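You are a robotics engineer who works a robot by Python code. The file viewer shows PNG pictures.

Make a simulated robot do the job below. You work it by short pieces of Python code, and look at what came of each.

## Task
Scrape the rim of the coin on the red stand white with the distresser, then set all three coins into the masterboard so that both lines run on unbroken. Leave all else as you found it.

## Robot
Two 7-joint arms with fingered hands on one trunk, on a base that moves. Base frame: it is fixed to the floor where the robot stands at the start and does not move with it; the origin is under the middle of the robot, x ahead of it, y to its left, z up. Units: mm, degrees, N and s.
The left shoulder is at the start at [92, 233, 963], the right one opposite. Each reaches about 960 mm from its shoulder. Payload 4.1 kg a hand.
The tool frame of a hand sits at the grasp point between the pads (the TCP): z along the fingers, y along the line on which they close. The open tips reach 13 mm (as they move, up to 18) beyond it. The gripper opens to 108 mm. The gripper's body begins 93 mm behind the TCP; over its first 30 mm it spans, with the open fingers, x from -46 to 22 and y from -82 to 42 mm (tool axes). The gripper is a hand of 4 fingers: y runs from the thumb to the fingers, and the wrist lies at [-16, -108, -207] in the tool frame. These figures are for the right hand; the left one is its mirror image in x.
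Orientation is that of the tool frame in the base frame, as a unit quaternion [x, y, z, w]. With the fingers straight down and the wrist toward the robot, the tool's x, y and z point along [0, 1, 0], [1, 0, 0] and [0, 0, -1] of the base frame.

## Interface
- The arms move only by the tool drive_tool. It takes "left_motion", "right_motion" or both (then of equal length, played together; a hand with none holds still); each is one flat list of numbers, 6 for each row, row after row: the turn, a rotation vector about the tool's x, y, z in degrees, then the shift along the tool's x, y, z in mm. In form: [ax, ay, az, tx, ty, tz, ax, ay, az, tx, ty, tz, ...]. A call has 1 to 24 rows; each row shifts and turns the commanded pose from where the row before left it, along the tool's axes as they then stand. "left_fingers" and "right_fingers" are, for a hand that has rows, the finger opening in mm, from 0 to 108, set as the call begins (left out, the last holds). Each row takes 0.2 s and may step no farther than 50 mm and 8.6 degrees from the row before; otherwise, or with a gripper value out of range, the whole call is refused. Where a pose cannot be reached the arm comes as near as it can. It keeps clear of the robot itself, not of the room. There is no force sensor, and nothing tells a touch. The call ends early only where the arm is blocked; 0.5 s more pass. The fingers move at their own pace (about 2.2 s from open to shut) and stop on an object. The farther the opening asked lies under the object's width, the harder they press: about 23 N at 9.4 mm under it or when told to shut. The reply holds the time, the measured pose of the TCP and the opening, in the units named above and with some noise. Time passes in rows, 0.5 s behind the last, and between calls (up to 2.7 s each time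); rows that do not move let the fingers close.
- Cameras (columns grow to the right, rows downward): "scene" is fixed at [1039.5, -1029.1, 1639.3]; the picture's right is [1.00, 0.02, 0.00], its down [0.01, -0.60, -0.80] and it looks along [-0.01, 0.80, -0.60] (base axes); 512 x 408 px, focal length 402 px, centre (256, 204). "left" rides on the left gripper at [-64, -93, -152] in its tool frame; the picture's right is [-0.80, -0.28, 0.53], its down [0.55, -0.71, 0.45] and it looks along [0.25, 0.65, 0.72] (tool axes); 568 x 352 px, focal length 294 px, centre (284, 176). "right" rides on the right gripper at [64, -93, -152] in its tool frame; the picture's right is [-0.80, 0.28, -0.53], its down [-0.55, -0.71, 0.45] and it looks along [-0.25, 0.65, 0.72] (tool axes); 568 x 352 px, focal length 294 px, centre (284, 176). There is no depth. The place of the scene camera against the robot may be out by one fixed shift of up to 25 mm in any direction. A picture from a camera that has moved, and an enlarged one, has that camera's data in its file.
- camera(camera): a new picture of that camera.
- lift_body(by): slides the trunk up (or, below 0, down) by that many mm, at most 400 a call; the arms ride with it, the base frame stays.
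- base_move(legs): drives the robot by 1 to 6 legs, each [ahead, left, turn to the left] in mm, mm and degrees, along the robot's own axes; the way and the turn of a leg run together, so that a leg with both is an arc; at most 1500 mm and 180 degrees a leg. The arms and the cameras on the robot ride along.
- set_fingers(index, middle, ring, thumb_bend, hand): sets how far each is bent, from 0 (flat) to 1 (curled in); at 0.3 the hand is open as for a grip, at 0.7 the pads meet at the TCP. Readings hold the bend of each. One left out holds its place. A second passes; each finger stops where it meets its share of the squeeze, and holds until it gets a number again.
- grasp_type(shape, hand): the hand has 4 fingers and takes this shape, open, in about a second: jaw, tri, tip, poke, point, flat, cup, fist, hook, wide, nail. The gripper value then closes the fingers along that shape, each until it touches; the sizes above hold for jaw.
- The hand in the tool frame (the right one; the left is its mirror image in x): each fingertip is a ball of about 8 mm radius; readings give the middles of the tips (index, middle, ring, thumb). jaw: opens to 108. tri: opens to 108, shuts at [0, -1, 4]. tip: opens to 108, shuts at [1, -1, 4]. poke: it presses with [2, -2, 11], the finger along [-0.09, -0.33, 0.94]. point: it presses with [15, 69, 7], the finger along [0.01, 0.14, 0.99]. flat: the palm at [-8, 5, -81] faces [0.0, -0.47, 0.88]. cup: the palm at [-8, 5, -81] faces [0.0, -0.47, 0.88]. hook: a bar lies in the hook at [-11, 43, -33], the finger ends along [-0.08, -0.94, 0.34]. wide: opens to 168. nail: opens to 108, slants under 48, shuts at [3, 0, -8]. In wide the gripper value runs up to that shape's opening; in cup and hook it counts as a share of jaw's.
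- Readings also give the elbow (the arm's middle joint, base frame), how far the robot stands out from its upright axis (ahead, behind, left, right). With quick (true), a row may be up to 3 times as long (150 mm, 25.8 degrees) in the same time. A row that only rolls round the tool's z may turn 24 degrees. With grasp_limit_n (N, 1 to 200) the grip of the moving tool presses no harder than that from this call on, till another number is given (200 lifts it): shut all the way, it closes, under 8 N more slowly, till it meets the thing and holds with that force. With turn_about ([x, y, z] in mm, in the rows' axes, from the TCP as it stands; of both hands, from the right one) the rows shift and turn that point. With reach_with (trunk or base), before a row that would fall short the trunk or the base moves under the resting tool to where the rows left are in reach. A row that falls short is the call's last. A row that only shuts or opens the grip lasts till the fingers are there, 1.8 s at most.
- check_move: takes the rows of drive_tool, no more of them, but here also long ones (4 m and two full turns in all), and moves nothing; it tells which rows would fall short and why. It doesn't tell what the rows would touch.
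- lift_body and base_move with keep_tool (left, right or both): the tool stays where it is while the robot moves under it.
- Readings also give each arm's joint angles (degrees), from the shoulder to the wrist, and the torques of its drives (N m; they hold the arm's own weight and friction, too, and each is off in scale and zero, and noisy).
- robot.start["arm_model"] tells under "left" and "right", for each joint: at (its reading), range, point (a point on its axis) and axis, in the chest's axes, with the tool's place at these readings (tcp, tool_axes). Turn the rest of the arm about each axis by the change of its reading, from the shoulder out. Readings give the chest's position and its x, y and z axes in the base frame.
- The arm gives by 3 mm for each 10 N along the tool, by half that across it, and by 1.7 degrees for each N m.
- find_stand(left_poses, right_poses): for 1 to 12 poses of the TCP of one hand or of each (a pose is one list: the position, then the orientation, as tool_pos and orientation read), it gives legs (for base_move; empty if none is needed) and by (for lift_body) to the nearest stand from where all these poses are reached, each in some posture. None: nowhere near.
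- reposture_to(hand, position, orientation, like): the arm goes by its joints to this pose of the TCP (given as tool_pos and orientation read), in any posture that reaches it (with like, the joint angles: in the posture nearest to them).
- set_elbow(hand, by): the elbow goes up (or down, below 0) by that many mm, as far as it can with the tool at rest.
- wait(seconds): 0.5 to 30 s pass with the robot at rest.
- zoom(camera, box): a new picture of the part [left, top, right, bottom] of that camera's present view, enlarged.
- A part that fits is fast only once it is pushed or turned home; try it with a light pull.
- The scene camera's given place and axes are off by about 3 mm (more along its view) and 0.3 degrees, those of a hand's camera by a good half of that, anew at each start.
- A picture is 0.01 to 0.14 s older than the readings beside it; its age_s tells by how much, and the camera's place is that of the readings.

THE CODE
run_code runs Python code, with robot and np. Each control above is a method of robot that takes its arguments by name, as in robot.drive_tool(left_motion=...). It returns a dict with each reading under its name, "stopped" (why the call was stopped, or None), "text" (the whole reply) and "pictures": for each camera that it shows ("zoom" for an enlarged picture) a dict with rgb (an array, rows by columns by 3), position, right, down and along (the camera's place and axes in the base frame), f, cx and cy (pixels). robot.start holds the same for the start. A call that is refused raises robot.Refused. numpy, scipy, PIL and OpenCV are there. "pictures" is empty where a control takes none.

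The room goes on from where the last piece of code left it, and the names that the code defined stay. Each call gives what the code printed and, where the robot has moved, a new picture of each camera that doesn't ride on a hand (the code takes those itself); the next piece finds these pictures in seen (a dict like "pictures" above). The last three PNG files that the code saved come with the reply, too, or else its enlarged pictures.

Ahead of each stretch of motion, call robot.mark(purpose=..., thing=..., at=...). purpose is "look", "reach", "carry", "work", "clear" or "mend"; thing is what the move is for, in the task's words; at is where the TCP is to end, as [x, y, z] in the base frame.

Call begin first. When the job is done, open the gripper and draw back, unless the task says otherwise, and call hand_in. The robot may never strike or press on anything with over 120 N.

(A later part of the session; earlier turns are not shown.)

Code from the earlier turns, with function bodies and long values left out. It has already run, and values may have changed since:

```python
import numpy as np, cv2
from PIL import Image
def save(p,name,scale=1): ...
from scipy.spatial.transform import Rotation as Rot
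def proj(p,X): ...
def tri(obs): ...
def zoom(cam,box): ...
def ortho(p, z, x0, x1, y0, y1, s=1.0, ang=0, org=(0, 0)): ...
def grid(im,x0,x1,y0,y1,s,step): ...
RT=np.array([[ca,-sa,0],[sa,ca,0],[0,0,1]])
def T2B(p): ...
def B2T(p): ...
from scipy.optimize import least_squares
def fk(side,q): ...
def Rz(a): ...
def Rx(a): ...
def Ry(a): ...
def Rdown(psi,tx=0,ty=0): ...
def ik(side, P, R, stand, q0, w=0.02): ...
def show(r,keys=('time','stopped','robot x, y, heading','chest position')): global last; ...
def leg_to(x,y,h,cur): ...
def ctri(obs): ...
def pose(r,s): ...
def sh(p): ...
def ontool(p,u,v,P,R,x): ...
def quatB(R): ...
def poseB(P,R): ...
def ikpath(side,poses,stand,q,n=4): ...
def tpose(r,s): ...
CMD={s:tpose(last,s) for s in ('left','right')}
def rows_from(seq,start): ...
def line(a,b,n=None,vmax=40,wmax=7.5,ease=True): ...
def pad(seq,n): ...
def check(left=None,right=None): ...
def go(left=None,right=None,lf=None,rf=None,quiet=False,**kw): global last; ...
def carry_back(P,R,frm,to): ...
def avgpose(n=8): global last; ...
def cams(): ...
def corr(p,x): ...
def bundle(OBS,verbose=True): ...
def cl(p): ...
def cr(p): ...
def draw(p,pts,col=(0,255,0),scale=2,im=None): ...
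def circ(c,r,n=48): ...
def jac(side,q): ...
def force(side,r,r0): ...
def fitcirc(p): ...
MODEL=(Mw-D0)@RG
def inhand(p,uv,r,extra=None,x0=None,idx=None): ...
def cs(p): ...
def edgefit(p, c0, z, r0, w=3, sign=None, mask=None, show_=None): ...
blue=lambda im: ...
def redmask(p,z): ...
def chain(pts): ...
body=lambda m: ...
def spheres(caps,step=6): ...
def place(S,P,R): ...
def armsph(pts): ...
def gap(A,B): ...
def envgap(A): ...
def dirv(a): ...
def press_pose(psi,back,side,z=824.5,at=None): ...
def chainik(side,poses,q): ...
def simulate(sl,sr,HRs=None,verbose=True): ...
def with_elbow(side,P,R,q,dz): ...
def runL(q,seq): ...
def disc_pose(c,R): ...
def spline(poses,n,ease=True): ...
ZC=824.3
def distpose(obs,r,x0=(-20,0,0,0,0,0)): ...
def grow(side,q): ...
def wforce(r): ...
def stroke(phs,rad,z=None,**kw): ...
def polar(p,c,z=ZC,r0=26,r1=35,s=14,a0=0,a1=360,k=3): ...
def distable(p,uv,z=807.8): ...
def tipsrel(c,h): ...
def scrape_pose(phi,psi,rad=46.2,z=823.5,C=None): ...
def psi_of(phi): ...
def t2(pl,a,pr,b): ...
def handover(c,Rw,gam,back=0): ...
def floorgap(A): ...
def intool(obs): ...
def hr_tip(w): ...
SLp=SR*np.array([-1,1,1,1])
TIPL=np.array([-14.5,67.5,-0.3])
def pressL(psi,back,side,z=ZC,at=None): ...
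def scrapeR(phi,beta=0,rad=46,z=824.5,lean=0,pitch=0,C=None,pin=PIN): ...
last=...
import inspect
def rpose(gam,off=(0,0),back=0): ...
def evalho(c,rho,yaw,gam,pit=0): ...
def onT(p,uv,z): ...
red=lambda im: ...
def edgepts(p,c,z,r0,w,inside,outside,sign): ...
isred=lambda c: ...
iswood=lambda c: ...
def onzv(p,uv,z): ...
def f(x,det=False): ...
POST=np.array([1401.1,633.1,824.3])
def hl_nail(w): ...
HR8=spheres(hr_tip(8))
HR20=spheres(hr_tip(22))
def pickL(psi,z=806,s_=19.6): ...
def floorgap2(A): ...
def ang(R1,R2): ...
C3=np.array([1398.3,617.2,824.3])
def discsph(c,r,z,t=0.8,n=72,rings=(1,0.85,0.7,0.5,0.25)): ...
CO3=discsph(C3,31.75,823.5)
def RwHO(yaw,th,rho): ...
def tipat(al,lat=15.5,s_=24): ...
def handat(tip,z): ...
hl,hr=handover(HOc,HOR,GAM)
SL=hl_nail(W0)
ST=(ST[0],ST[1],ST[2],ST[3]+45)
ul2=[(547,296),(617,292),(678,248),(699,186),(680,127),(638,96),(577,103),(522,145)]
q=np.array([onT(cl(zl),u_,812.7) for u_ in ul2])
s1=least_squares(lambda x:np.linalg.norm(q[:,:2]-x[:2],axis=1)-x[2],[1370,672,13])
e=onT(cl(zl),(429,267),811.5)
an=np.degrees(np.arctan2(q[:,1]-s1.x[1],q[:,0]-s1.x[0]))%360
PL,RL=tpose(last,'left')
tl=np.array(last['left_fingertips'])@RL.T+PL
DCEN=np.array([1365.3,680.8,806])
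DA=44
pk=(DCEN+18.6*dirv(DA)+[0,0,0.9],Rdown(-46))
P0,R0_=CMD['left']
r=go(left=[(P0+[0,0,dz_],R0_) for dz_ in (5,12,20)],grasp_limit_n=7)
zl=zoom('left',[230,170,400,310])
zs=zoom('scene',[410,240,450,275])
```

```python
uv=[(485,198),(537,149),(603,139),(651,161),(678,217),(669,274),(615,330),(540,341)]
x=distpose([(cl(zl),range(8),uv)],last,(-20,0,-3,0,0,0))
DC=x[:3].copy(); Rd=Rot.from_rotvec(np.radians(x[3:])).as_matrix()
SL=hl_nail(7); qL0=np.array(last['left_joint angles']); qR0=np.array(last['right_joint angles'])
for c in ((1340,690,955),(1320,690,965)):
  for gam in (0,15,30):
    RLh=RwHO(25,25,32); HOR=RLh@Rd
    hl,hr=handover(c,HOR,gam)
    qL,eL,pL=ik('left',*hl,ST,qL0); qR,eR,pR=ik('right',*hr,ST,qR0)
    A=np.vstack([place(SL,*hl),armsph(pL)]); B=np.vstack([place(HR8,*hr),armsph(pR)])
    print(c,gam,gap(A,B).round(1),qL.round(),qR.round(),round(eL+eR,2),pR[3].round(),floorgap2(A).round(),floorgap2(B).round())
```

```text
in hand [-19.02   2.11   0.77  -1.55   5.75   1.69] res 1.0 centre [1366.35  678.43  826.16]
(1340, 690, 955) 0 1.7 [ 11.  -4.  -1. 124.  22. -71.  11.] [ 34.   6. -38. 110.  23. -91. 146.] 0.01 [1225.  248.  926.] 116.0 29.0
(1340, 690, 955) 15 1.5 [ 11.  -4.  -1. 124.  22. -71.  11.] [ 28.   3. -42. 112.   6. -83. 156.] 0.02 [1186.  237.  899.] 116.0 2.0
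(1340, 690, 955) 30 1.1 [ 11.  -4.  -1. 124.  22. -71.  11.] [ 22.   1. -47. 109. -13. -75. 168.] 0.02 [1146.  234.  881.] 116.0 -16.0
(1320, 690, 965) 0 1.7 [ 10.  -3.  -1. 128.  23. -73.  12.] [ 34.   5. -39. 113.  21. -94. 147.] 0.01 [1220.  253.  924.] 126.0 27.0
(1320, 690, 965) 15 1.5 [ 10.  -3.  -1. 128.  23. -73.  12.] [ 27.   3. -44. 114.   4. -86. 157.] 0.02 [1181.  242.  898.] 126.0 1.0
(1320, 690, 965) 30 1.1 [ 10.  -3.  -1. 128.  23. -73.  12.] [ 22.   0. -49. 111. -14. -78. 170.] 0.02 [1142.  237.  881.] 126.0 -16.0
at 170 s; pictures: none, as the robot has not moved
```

```python
GAM=5; HOc=np.array([1338,690,958.]); HOR=RwHO(25,25,32)@Rd
hl,hr=handover(HOc,HOR,GAM); pre=handover(HOc,HOR,GAM,back=32)[1]
P0,R0_=CMD['left']
sl=spline([CMD['left'],(P0+[-6,2,45],R0_@Rot.from_rotvec(0.2*Rot.from_matrix(R0_.T@hl[1]).as_rotvec()).as_matrix()),hl],15)
sr=[CMD['right']]*9+line(CMD['right'],pre,7)
o=simulate(sl,sr,HR20)
print([round(gap(np.array([[*(a_[0]+a_[1]@DC),15]]),place(HR20,*b_))) for a_,b_ in zip(pad(sl,16),sr)])
txt=robot.check_move(left_motion=rows_from(pad(sl,16),CMD['left']),right_motion=rows_from(sr,CMD['right']))['text']; print(txt)
if 'every row is in reach' in txt and o[:,0].min()>15 and o[:,9].min()>890:
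    r=go(left=sl,right=sr); print(r['left_fingertips'],r['right_fingertips'])
    zl=zoom('left',[255,150,415,280]); zr=zoom('right',[190,170,370,310]); save(zl,'a.png',2); save(zr,'b.png',2)
```

```text
hands, Lwall, Lposter, Rwall, Rposter, eL, eR, Lelbow v,z, Relbow z, q6L, q6R
[[  89   71  219  221  109    0    0  780  964  909  -77 -104]
 [  89   68  223  221  109    0    0  780  961  909  -77 -104]
 [  90   65  227  221  109    0    0  780  957  909  -77 -104]
 [  91   63  233  221  109    0    0  778  951  909  -76 -104]
 [  93   61  240  221  109    0    0  773  942  909  -75 -104]
 [  96   61  249  221  109    0    0  766  932  909  -74 -104]
 [ 101   62  257  221  109    0    0  756  921  909  -73 -104]
 [ 106   65  264  221  109    0    0  743  911  909  -71 -104]
 [ 112   70  271  221  109    0    0  728  900  909  -71 -104]
 [ 108   76  276  221  112    0    0  711  890  909  -70 -103]
 [  96   83  280  222  118    0    0  693  881  910  -69 -101]
 [  81   90  285  223  124    0    0  674  873  910  -68  -99]
 [  66   97  289  224  132    0    0  656  867  911  -67  -97]
 [  52  104  291  225  140    0    0  640  862  911  -67  -95]
 [  40  109  293  226  148    0    0  626  859  912  -66  -93]
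 [  33  109  293  227  154    0    0  626  859  913  -66  -92]]
[152, 144, 134, 126, 118, 112, 106, 101, 98, 88, 75, 60, 45, 31, 20, 13]
every row is in reach
left fingertips at the last pose, as now bent (base frame): [[1504.0, -173.0, 961.0], [1482.0, -129.0, 992.0], [1484.0, -110.0, 988.0], [1485.0, -168.0, 952.0]]
right fingertips at the last pose, as now bent (base frame): [[1488.0, -225.0, 954.0], [1448.0, -257.0, 986.0], [1427.0, -258.0, 984.0], [1472.0, -205.0, 985.0]]
{'time': 173.6, 'stopped': None}
left T [1332.87  705.41  949.9 ] psi 25.2 z [ 55.  -32.6 -76.8] w 6.7 q [ 10.  11. -12. 125.  21. -62.  28.] elbow [855. 660. 864.]
right T [1342.69  658.28  969.6 ] psi -22.9 z [-11.6  93.  -34.9] w 25.9 q [ 32.  10. -40. 117.  20. -91. 152.] elbow [1229.  219.  920.]
left err [-0.01 -0.46  1.33] [ 0.04 -0.04  0.19]
right err [ 0.66  1.66 -0.41] [-0.12  0.24 -0.03]
[[-3.0, 10.7, -8.2], [9.7, -2.0, -63.3], [26.2, -5.1, -71.0], [-2.0, -11.5, -8.5]] [[0.8, 18.6, 4.1], [-9.7, -4.1, -50.7], [-26.8, -7.8, -60.0], [-0.5, -20.7, 2.9]]
at 174 s; pictures: scene, a.png, b.png
```

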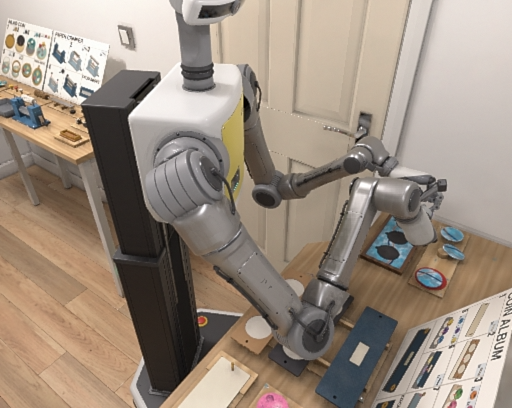

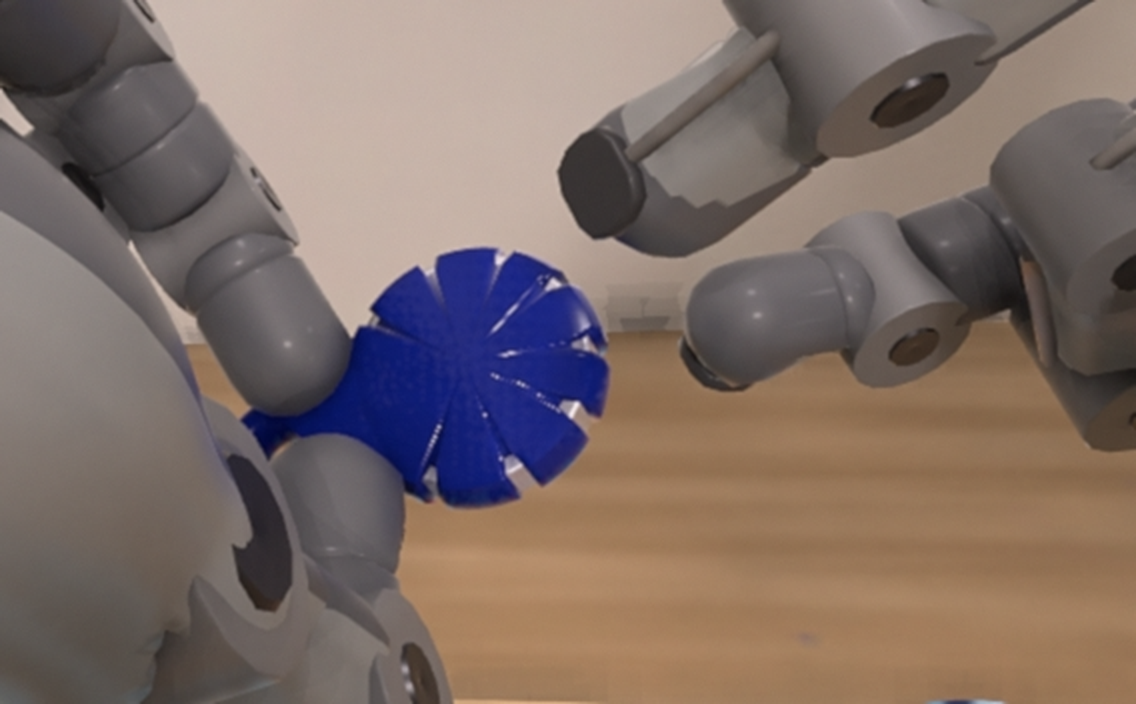

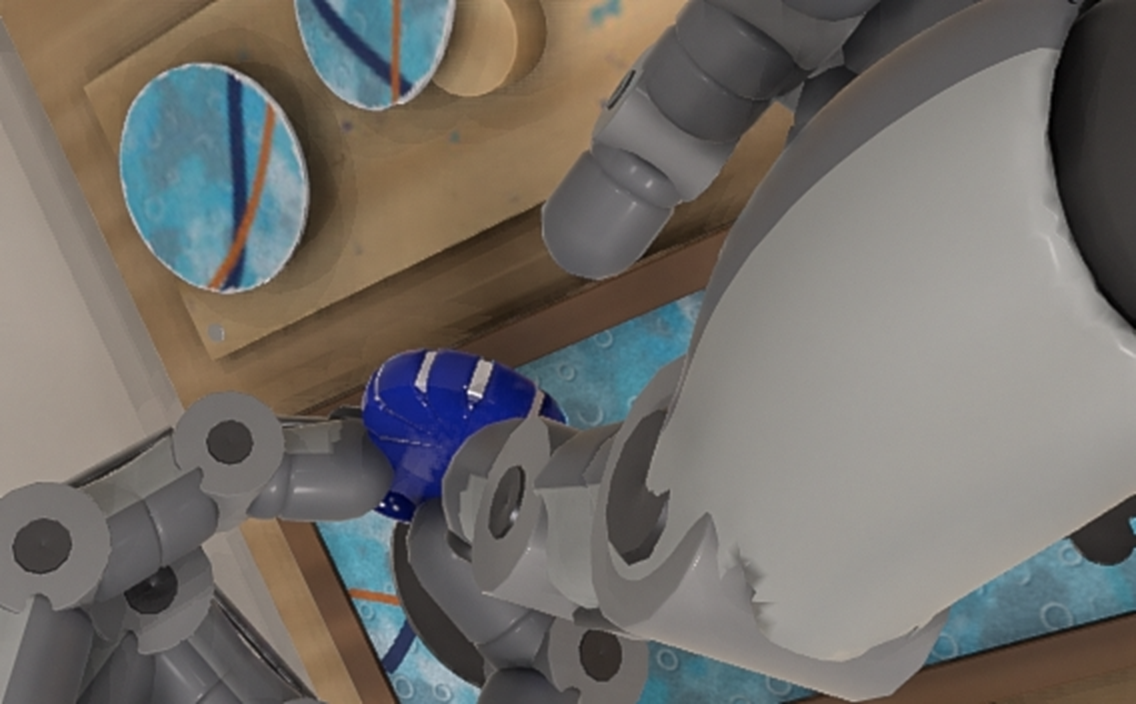

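```python
uv=[(374,322),(430,275),(500,259),(551,285),(583,343),(570,408),(513,465),(431,476)]
uvr=[(378,393),(422,385),(476,394),(535,413)]
x=distpose([(cl(zl),range(8),uv)],last,(-20,0,-3,0,0,0))
x2=distpose([(cl(zl),range(8),uv),(cr(zr),(1,2,3,4),uvr)],last,x)
PL,RL=tpose(last,'left'); PR,RR=tpose(last,'right')
for xx in (x,x2):
    Rn=Rot.from_rotvec(np.radians(xx[3:])).as_matrix(); c_=PL+RL@xx[:3]; M=c_+MODEL@(RL@Rn).T
    print('in right tool',RR.T@(c_-PR),(RR.T@RL@Rn).T); print((proj(cr(zr),(RT@M.T).T)*2).round()[1:5].tolist())
print([RR.T@(t2(zl,uv[i+1],zr,uvr[i])-PR) for i in range(4)]); print((M[1:5]-PR)@RR)
tipsR=np.array(last['right_fingertips'])@RR.T+PR
print(proj(cl(zl),(RT@tipsR[[0,3]].T).T)*2, proj(cr(zr),(RT@tipsR[[0,3]].T).T)*2)
print('index tri in right tool',RR.T@(t2(zl,(742,322),zr,(595,226))-PR))
tl=np.array(last['left_fingertips'])@RL.T+PL; print('left tips in right tool',(tl[[0,3]]-PR)@RR, proj(cr(zr),(RT@tl[[0,3]].T).T)*2)
```

```text
in hand [-18.36   0.36   3.74  -1.15   6.22   1.97] res 1.6 centre [1338.13  688.48  955.99]
in hand [-18.54  -0.3    2.92  -0.13   7.64   1.73] res 10.5 centre [1337.16  688.34  956.42]
in right tool [-1.76  1.4  33.37] [[-0.08 -0.01  1.  ]
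 [ 1.    0.    0.08]
 [-0.    1.    0.01]]
[[367.0, 388.0], [408.0, 380.0], [458.0, 389.0], [511.0, 417.0]]
in right tool [-2.39  0.56 33.19] [[-0.09 -0.03  1.  ]
 [ 1.    0.02  0.09]
 [-0.02  1.    0.03]]
[[370.0, 394.0], [411.0, 384.0], [461.0, 394.0], [514.0, 422.0]]
[array([10.42, -2.26, 34.  ]), array([ 8.03, -2.53, 25.25]), array([ 2.2 , -2.19, 20.61]), array([-5.88, -1.17, 19.29])]
[[11.03 -2.49 34.12]
 [ 8.63 -2.26 25.81]
 [ 3.07 -2.23 21.02]
 [-5.22 -2.37 20.1 ]]
[[746.62 318.27]
 [671.59 165.57]] [[584.   235.66]
 [505.16 501.39]]
index tri in right tool [ 0.57 20.31  4.28]
left tips in right tool [[  6.83  -8.75  50.93]
 [-15.33  -9.44  49.38]] [[328.98 476.08]
 [457.03 547.8 ]]
at 174 s; pictures: none, as the robot has not moved
```

```python
P0,R0_=CMD['right']; tgt=(P0+R0_@np.array([-2.7,1.0,27.3]),R0_)
robot.mark(purpose='reach',thing='distresser',at=list(T2B(tgt[0])))
r=go(right=line(CMD['right'],tgt,4),rf=20,grasp_limit_n=7)
PL,RL=tpose(last,'left'); PR,RR=tpose(last,'right'); c_=PL+RL@x2[:3]; d=RR.T@(c_-PR); print('disc in right tool',d,r['left_fingertips'],r['right_fingertips'])
if abs(d[0])<2 and abs(d[1])<2.5 and 3<d[2]<7.5 and r['left_gripper_width']>5:
    r=go(right=[tgt],rf=0,grasp_limit_n=7); print(r['left_fingertips'],r['right_fingertips'])
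zl=zoom('left',[255,150,415,280]); zr=zoom('right',[210,190,370,320]); save(zl,'a.png',2); save(zr,'b.png',2)
```

```text
{'time': 175.0, 'stopped': None}
left T [1332.79  705.35  949.9 ] psi 25.0 z [ 54.8 -32.7 -77. ] w 6.9 q [ 10.  11. -12. 125.  21. -62.  28.] elbow [854. 660. 866.]
right T [1336.63  682.63  958.3 ] psi -22.8 z [-11.1  93.  -34.9] w 19.5 q [ 33.   8. -42. 113.  18. -88. 152.] elbow [1224.  233.  924.]
right err [-0.58  1.6  -0.11] [-0.1  -0.16 -0.17]
disc in right tool [0.99 0.44 5.86] [[-3.0, 10.7, -8.2], [9.7, -2.0, -63.3], [26.2, -5.1, -71.0], [-2.0, -11.5, -8.5]] [[0.1, 16.1, 3.9], [-9.7, -3.5, -52.2], [-27.0, -7.5, -61.1], [-0.8, -16.0, 3.0]]
{'time': 177.3, 'stopped': None}
left T [1332.99  704.88  950.1 ] psi 25.1 z [ 55.  -32.7 -76.8] w 4.0 q [ 10.  11. -12. 125.  21. -62.  28.] elbow [854. 660. 866.]
right T [1336.85  682.66  958.3 ] psi -22.8 z [-11.1  93.  -34.9] w 3.5 q [ 33.   8. -42. 113.  18. -88. 152.] elbow [1224.  233.  924.]
right err [-0.36  1.63 -0.11] [-0.1  -0.16 -0.17]
[[-2.6, 10.9, -6.9], [9.4, -3.9, -60.3], [27.4, -5.6, -68.2], [-2.0, -10.4, -9.0]] [[1.9, 8.2, 4.1], [-8.8, -2.9, -62.9], [-26.0, -5.8, -70.9], [0.5, -10.8, 2.9]]
at 177 s; pictures: scene, a.png, b.png
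```

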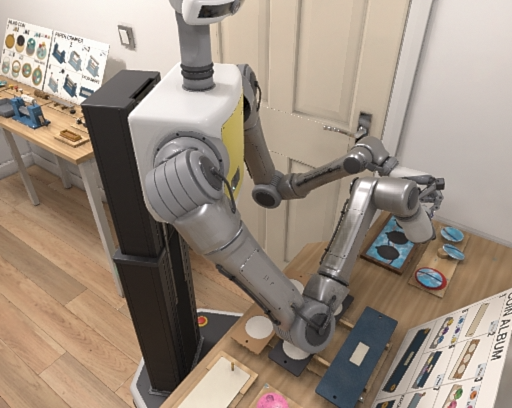

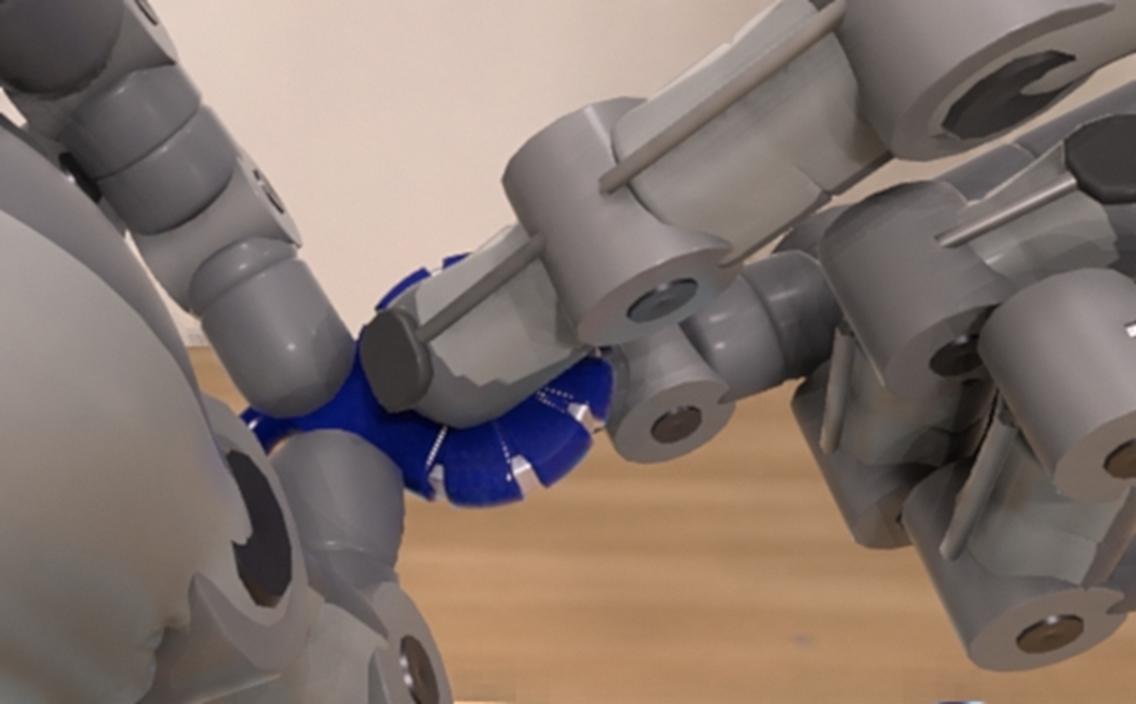

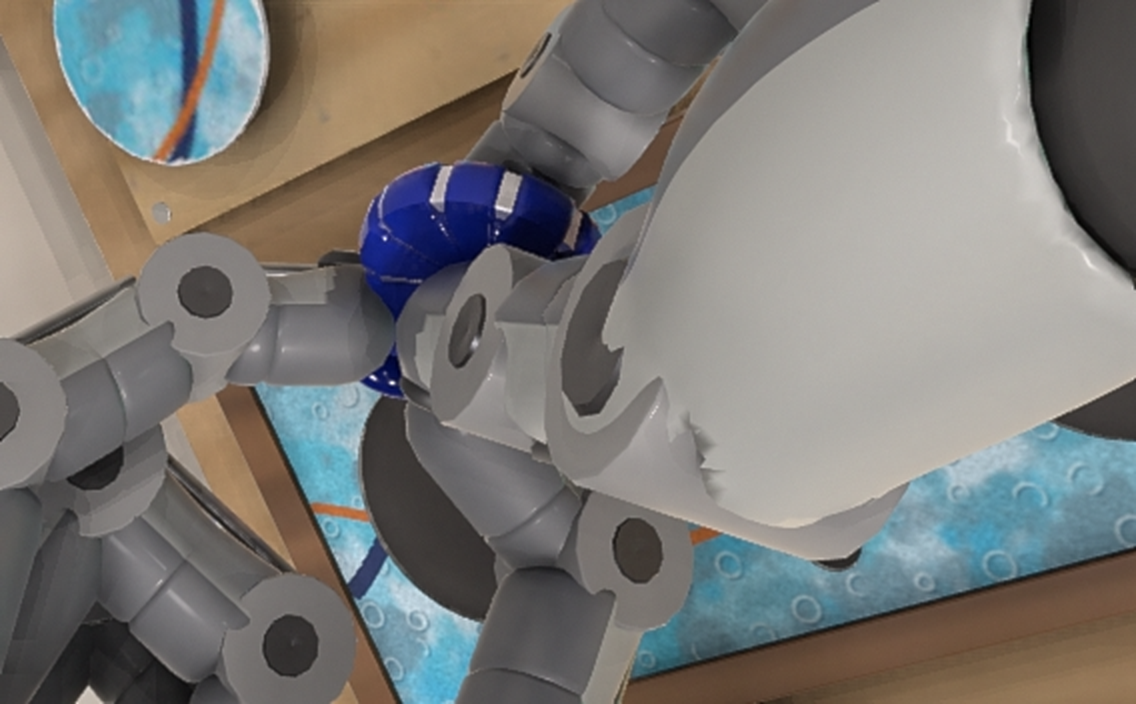

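```python
P0,R0_=CMD['left']; back=(P0+R0_@np.array([32,0,-22]),R0_)
robot.mark(purpose='clear',thing='distresser',at=list(T2B(back[0])))
r=go(left=[CMD['left']]*2+line(CMD['left'],(P0+R0_@np.array([3,0,-2]),R0_),1)+line((P0+R0_@np.array([3,0,-2]),R0_),back,3),lf=36)
print(r['left_fingertips'],r['right_fingertips'])
zl=zoom('left',[290,150,450,280]); zr=zoom('right',[230,200,350,310]); save(zl,'a.png',2); save(zr,'b.png',2)
S=robot.camera(camera='scene')['pictures']['scene']; zs=zoom('scene',[360,250,470,350])
im=Image.fromarray(zs['rgb']).resize((1024,816)); from PIL import ImageDraw
d=ImageDraw.Draw(im)
for X in ((1405,528,800),(1405,560,800),(1405,500,800),(1380,528,800)):
    u_,v_=proj(cs(zs),np.array([T2B(X)]))[0]*2; d.ellipse([u_-4,v_-4,u_+4,v_+4],outline='lime')
im.save('c.png')
```

```text
{'time': 180.1, 'stopped': None}
left T [1315.86  740.92  950.5 ] psi 25.0 z [ 54.9 -32.9 -76.8] w 34.3 q [ 10.  16.  -9. 125.  28. -61.  27.] elbow [837. 687. 872.]
right T [1337.02  682.78  958.4 ] psi -22.6 z [-11.   93.1 -34.7] w 3.5 q [ 33.   8. -42. 113.  18. -88. 152.] elbow [1224.  233.  924.]
left err [0.03 0.2  0.39] [-0.01 -0.02  0.  ]
[[-1.5, 25.2, -7.0], [9.2, -4.6, -51.3], [26.7, -6.6, -60.7], [0.3, -26.5, -9.0]] [[1.9, 8.2, 4.1], [-8.9, -3.0, -63.4], [-27.4, -4.6, -71.1], [0.5, -10.8, 2.9]]
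Traceback (most recent call last):
  File "code119", line 10, in <module>
    u_,v_=proj(cs(zs),np.array([T2B(X)]))[0]*2; d.ellipse([u_-4,v_-4,u_+4,v_+4],outline='lime')
    ^^^^^
TypeError: cannot unpack non-iterable numpy.float64 object
at 180 s; pictures: scene, a.png, b.png
```

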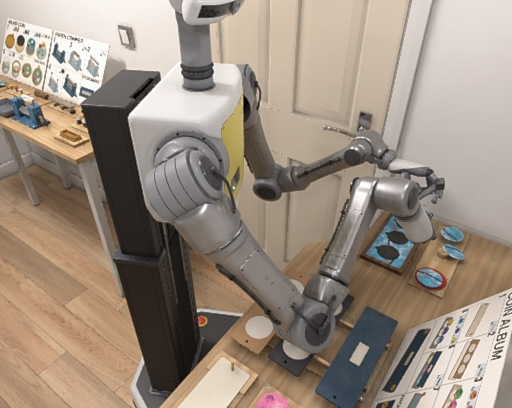

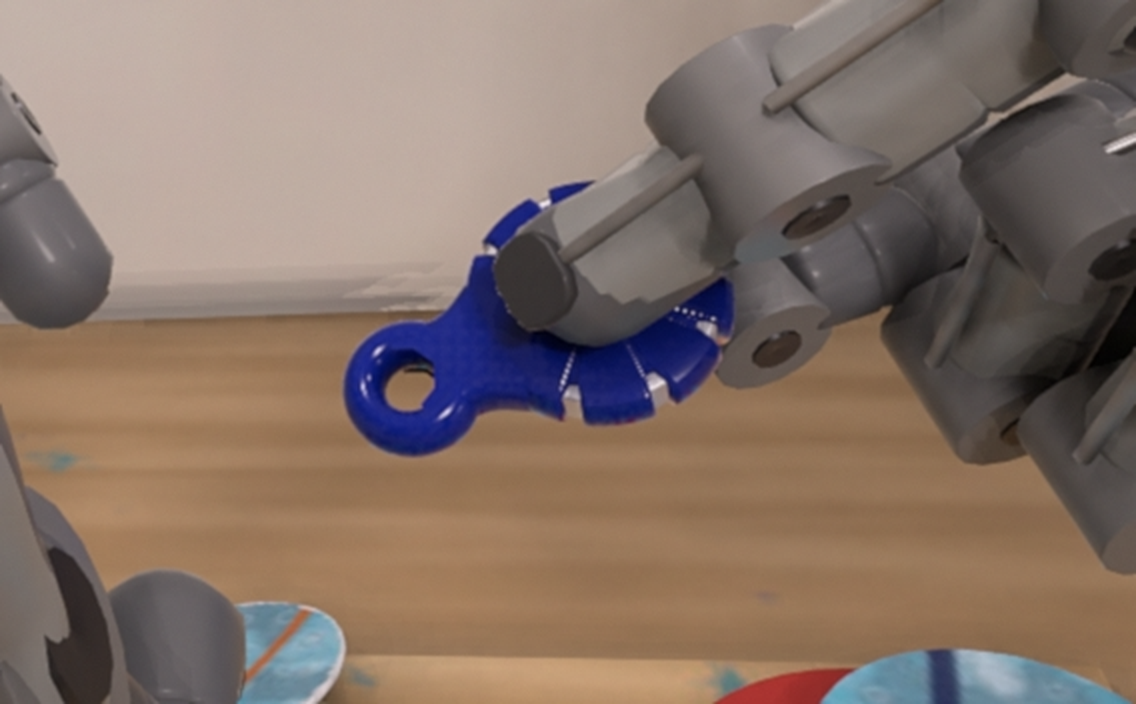

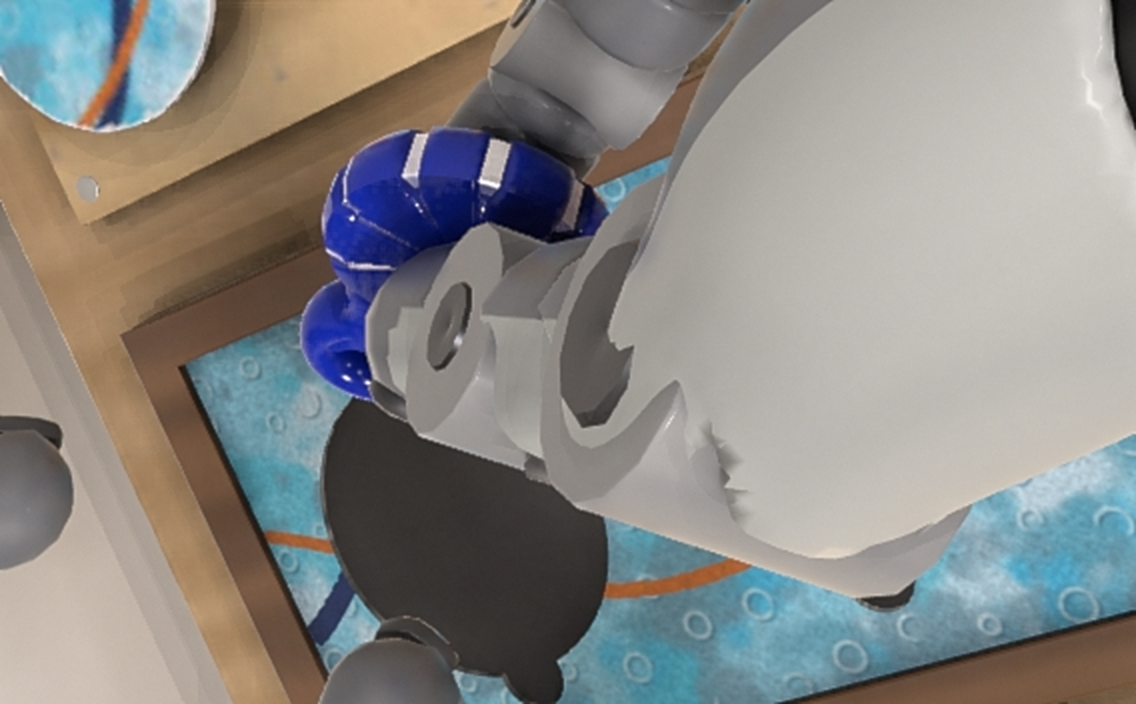

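```python
RB=np.array([[0,0,1.],[1,0,0],[0,1,0]]).T   # columns a,b,n in right tool axes for gamma=0
def rdist(obs,r,x0=(0,0,5,0,0,5),w=None,verbose=True):
    P,R=tpose(r,'right')
    def Rm(x): return Rot.from_rotvec(np.radians([x[3],0,x[4]])).as_matrix()@Ry(-x[5])@RB
    def f(x):
        X=P+(x[:3]+MODEL@Rm(x).T)@R.T; X=X@RT.T
        return np.concatenate([((proj(p,X[list(idx)]).reshape(-1,2)*2-np.array(uv)).ravel()/2)*1000/p['f'] for p,idx,uv in obs]+[x[3:5]*0.15])
    s=least_squares(f,np.array(x0,float),loss='soft_l1')
    if verbose: print('in right hand: centre',s.x[:3],'tilt x,z',s.x[3:5],'gamma',s.x[5].round(1),'res',np.abs(s.fun).max().round(1))
    return s.x,Rm(s.x)
oL=(cl(zl),(0,1,5,6,7),[(490,250),(546,204),(708,329),(654,382),(571,395)])
oR=(cr(zr),(1,2,3,4),[(343,200),(412,178),(490,181),(570,222)])
rdist([oL],last); rdist([oR],last); xx,Rm_=rdist([oL,oR],last); print(Rm_[:,0])
im=Image.fromarray(zs['rgb']).resize((1024,816)); d=ImageDraw.Draw(im)
for X in ((1405,528,800),(1405,560,800),(1405,500,800),(1380,528,800)):
    u_,v_=proj(cs(zs),np.array(T2B(X)))*2; d.ellipse([u_-4,v_-4,u_+4,v_+4],outline='lime')
im.save('c.png')
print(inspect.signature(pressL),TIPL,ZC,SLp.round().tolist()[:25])
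```

```text
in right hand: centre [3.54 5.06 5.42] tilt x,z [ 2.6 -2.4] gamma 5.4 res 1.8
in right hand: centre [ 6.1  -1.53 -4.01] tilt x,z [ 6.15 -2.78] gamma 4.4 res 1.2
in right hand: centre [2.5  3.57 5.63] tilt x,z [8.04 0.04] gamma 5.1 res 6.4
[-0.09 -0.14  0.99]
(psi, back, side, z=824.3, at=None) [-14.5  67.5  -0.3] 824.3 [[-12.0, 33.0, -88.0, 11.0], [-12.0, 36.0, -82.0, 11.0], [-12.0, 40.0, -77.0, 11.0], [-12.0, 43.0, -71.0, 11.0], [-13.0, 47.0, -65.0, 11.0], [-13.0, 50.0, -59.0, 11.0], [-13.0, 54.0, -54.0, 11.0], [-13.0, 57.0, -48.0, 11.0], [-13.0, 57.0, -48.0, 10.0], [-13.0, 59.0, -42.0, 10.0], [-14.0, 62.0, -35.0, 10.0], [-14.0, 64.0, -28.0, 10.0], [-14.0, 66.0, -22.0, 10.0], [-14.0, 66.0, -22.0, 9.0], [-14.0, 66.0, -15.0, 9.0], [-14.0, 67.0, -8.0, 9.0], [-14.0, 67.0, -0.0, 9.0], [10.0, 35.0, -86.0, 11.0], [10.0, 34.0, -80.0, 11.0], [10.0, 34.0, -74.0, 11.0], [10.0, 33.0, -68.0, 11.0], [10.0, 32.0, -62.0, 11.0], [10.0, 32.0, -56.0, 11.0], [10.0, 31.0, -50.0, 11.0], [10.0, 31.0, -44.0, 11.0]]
at 180 s; pictures: c.png
```

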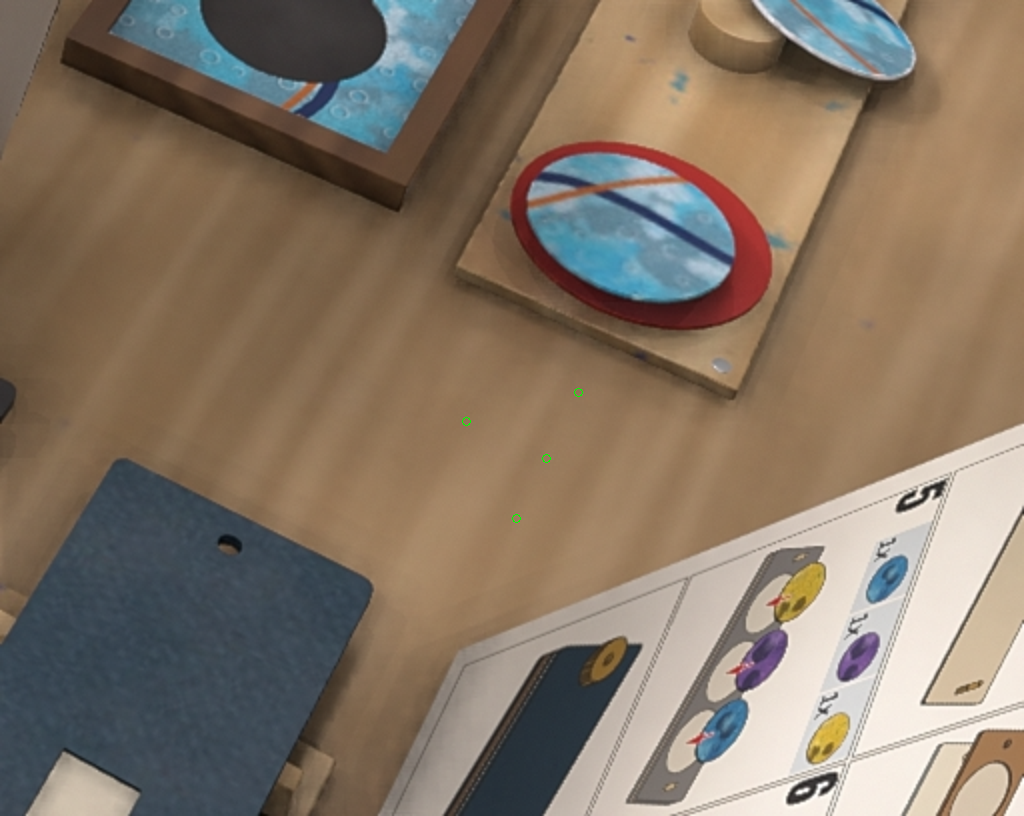

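```python
r=robot.grasp_type(shape='point',hand='left'); last=r; print(r['left_fingertips'],r['right_fingertips'],r['right_gripper_width'])
SL=SLp; PIN=np.array([1.2,-1.2,3.5])
RDg=Rdown(10)
def pinat(X,R_): return np.array(X,float)-R_@PIN,R_
st=pinat((1405,528,842),RDg)
at0=C3+5*(POST-C3)/np.linalg.norm(POST-C3)
pr=pressL(-12,14,0,at=at0); hovL=(pr[0]+[0,0,25],pr[1]); print(at0,pr[0])
sr=spline([CMD['right'],(np.array([1375,590,935.]),Rot.from_rotvec(0.5*Rot.from_matrix(RDg@CMD['right'][1].T).as_rotvec()).as_matrix()@CMD['right'][1]),(st[0]+[0,2,25],RDg),st],18)
sl=[CMD['left']]*5+spline([CMD['left'],(np.array([1325,690,915.]),Rot.from_rotvec(0.6*Rot.from_matrix(hovL[1]@CMD['left'][1].T).as_rotvec()).as_matrix()@CMD['left'][1]),hovL],13)
o=simulate(sl,sr,HR8)
print([round(floorgap2(place(SL,*p))) for p in sl])
txt=robot.check_move(left_motion=rows_from(sl,CMD['left']),right_motion=rows_from(sr,CMD['right']))['text']; print(txt)
```

```text
[[-15.6, 69.2, -0.4], [10.4, -7.8, -55.6], [27.3, -11.8, -61.0], [-12.0, 35.4, -28.2]] [[1.9, 8.2, 4.1], [-8.9, -3.0, -63.4], [-27.4, -4.6, -71.1], [0.5, -10.8, 2.9]] 3.5
[1399.17  622.12  824.3 ] [1338.19  649.91  814.18]
hands, Lwall, Lposter, Rwall, Rposter, eL, eR, Lelbow v,z, Relbow z, q6L, q6R
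[[  49   75  328  227  149    0    0  690  870  926  -61  -90]
 [  59   75  328  220  142    0    0  690  870  932  -61  -91]
 [  70   75  328  214  135    0    0  690  870  938  -61  -93]
 [  82   75  328  206  128    0    0  690  870  947  -61  -94]
 [  95   75  328  199  122    0    0  690  870  955  -61  -96]
 [ 103   78  320  192  116    0    0  694  872  965  -62  -97]
 [ 109   82  310  186  108    0    0  700  874  975  -63  -98]
 [ 113   87  298  180   99    0    0  706  877  986  -64  -99]
 [ 112   93  285  176   92    0    0  712  880  996  -65 -100]
 [ 110  100  270  171   84    0    0  718  884 1007  -66 -101]
 [ 107  108  255  167   77    0    0  724  887 1016  -66 -101]
 [ 104  116  241  165   71    0    0  728  890 1025  -67 -101]
 [ 100  125  227  162   67    0    0  729  890 1031  -67 -101]
 [  90  131  215  161   64    0    0  728  891 1036  -67 -100]
 [  80  132  203  162   63    0    0  727  891 1040  -66 -100]
 [  71  133  193  164   62    0    0  726  890 1042  -66 -100]
 [  64  134  185  165   60    0    0  725  890 1038  -65  -98]
 [  57  135  179  165   55    0    0  724  890 1032  -65  -97]]
[142, 142, 142, 142, 142, 140, 137, 132, 131, 125, 115, 103, 90, 75, 60, 45, 31, 21]
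every row is in reach
left fingertips at the last pose, as now bent (base frame): [[1506.0, -281.0, 857.0], [1464.0, -200.0, 891.0], [1472.0, -185.0, 896.0], [1481.0, -250.0, 875.0]]
right fingertips at the last pose, as now bent (base frame): [[1467.0, -363.0, 842.0], [1452.0, -369.0, 909.0], [1443.0, -384.0, 917.0], [1449.0, -356.0, 842.0]]
at 182 s; pictures: scene
```

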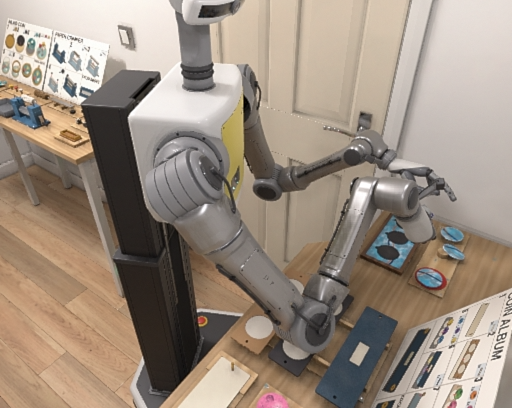

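```python
robot.mark(purpose='carry',thing='distresser',at=list(T2B(st[0])))
r=go(left=sl,right=sr,grasp_limit_n=10); print(r['left_fingertips'],r['right_fingertips'])
rF=r
L10,R10=cams(); save(L10,'a.png',2); zr=zoom('right',[230,200,350,310]); save(zr,'b.png',2); zs=zoom('scene',[395,265,455,320]); save(zs,'c.png',2)
```

```text
{'time': 186.4, 'stopped': None}
left T [1337.67  650.58  838.3 ] psi -12.0 z [ 23.5  -5.2 -97.1] w 0.0 q [ 17.  21. -32. 115.  23. -64.   8.] elbow [872. 729. 892.]
right T [1407.17  527.38  845.5 ] psi 9.8 z [   0.2   -0.1 -100. ] w 3.4 q [ 50.  32. -72. 111.  19. -97.  99.] elbow [1346.  153. 1030.]
left err [-0.52  0.67 -0.88] [-0.1   0.09  0.  ]
right err [ 0.78  0.36 -0.  ] [-0.04 -0.11 -0.25]
[[-14.9, 67.2, 0.5], [10.6, -6.6, -60.0], [27.2, -10.2, -67.5], [-11.5, 33.4, -29.4]] [[1.0, 8.7, 4.9], [-8.9, -3.0, -63.4], [-26.4, -4.2, -70.9], [1.5, -9.5, 3.1]]
at 186 s; pictures: scene, a.png, b.png, c.png
```

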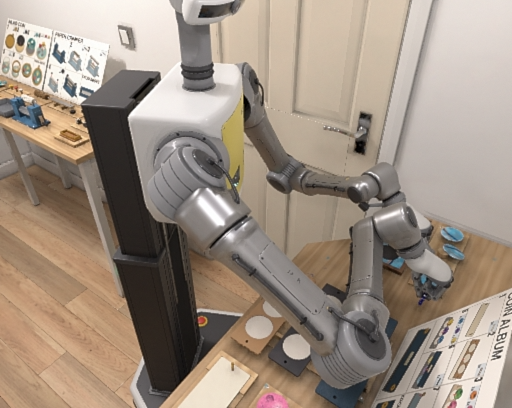

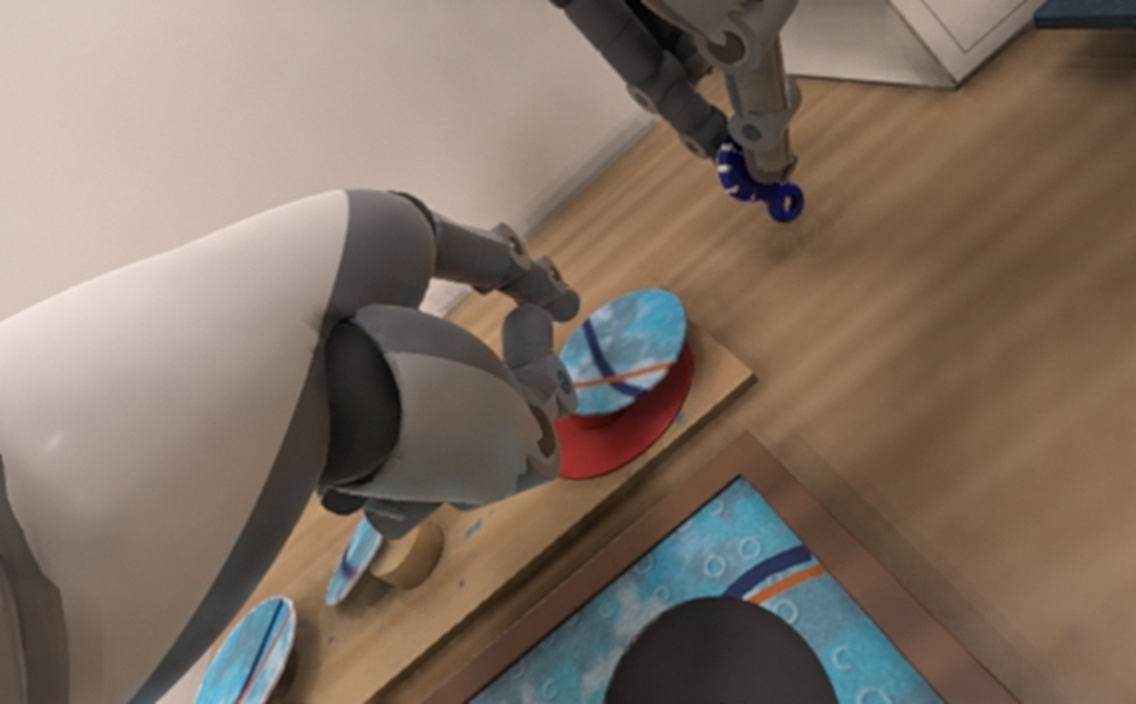

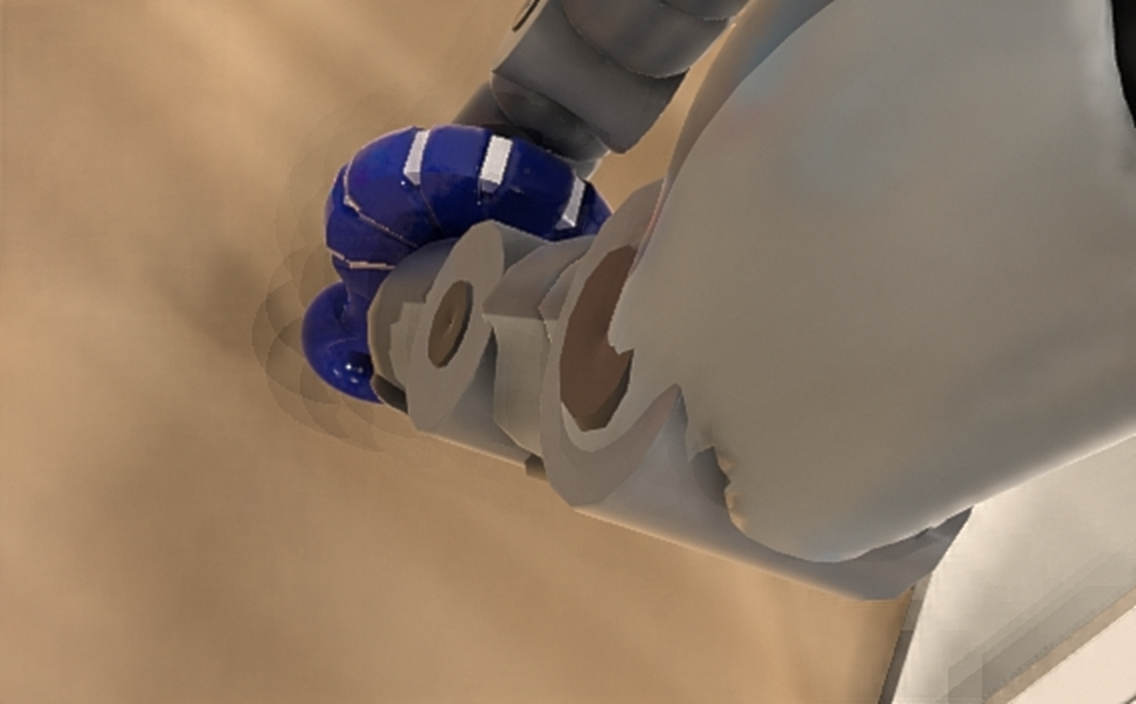

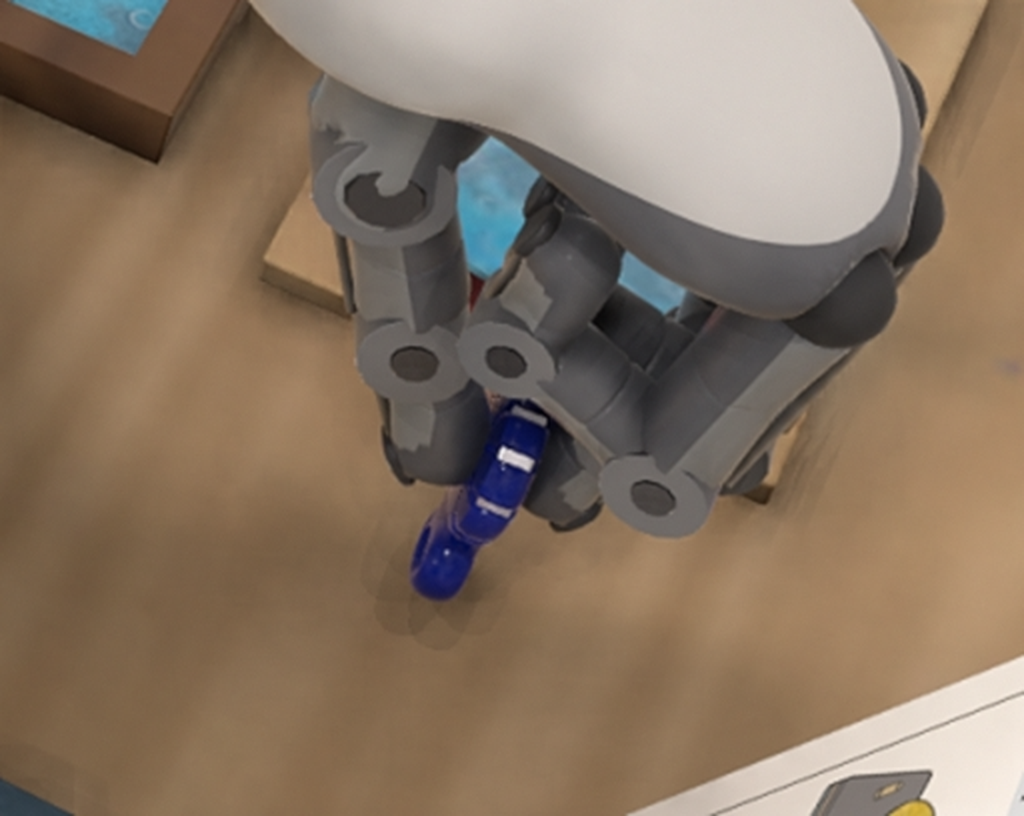

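```python
seq=[]
for g in (5,5,13,23,34,45,55,63,69,72):
    h=8+26*np.cos(np.radians(g))-1.7; dv=1.15*(26*(np.sin(np.radians(g))-np.sin(np.radians(5)))+8*np.radians(g-5))
    X=np.array([1405,528,800+h])+dv*dirv(100); seq.append(pinat(X,RDg))
seq[0]=pinat((1405,527.5,836),RDg)
print([p[0].round(1) for p in seq]); print(gap(place(SL,*CMD['left']),place(HR8,*seq[-1])))
robot.mark(purpose='work',thing='distresser',at=list(T2B(seq[-1][0])))
r=go(right=seq,grasp_limit_n=9); print(r['right_fingertips'],force('right',r,rF))
zl=zoom('left',[330,80,430,150]); save(zl,'a.png',2); zr=zoom('right',[230,200,350,310]); save(zr,'b.png',2); zs=zoom('scene',[405,275,445,315]); save(zs,'c.png',2)
```

```text
[array([1406.4,  526.5,  839.5]), array([1406.4,  527. ,  835.7]), array([1405.5,  532.3,  835.1]), array([1404.3,  538.8,  833.7]), array([1403.1,  545.5,  831.4]), array([1402.1,  551.6,  828.2]), array([1401.2,  556.5,  824.7]), array([1400.6,  559.9,  821.6]), array([1400.2,  562.1,  819.1]), array([1400. ,  563.1,  817.8])]
12.343335598306872
{'time': 188.8, 'stopped': None}
left T [1337.53  650.61  838.3 ] psi -12.0 z [ 23.5  -5.2 -97.1] w 0.0 q [ 17.  21. -32. 115.  23. -65.   8.] elbow [873. 725. 891.]
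right T [1402.12  562.98  818.2 ] psi 9.8 z [   0.1   -0.3 -100. ] w 3.5 q [ 51.  26. -74. 103.  18. -95. 100.] elbow [1338.  191. 1021.]
right err [ 2.08 -0.08  0.37] [-0.15 -0.06 -0.25]
[[1.8, 4.8, 2.6], [-9.2, -1.8, -63.2], [-26.4, -4.2, -70.9], [1.3, -8.4, 2.3]] [-0.22 -3.92  3.55]
at 189 s; pictures: scene, a.png, b.png, c.png
```

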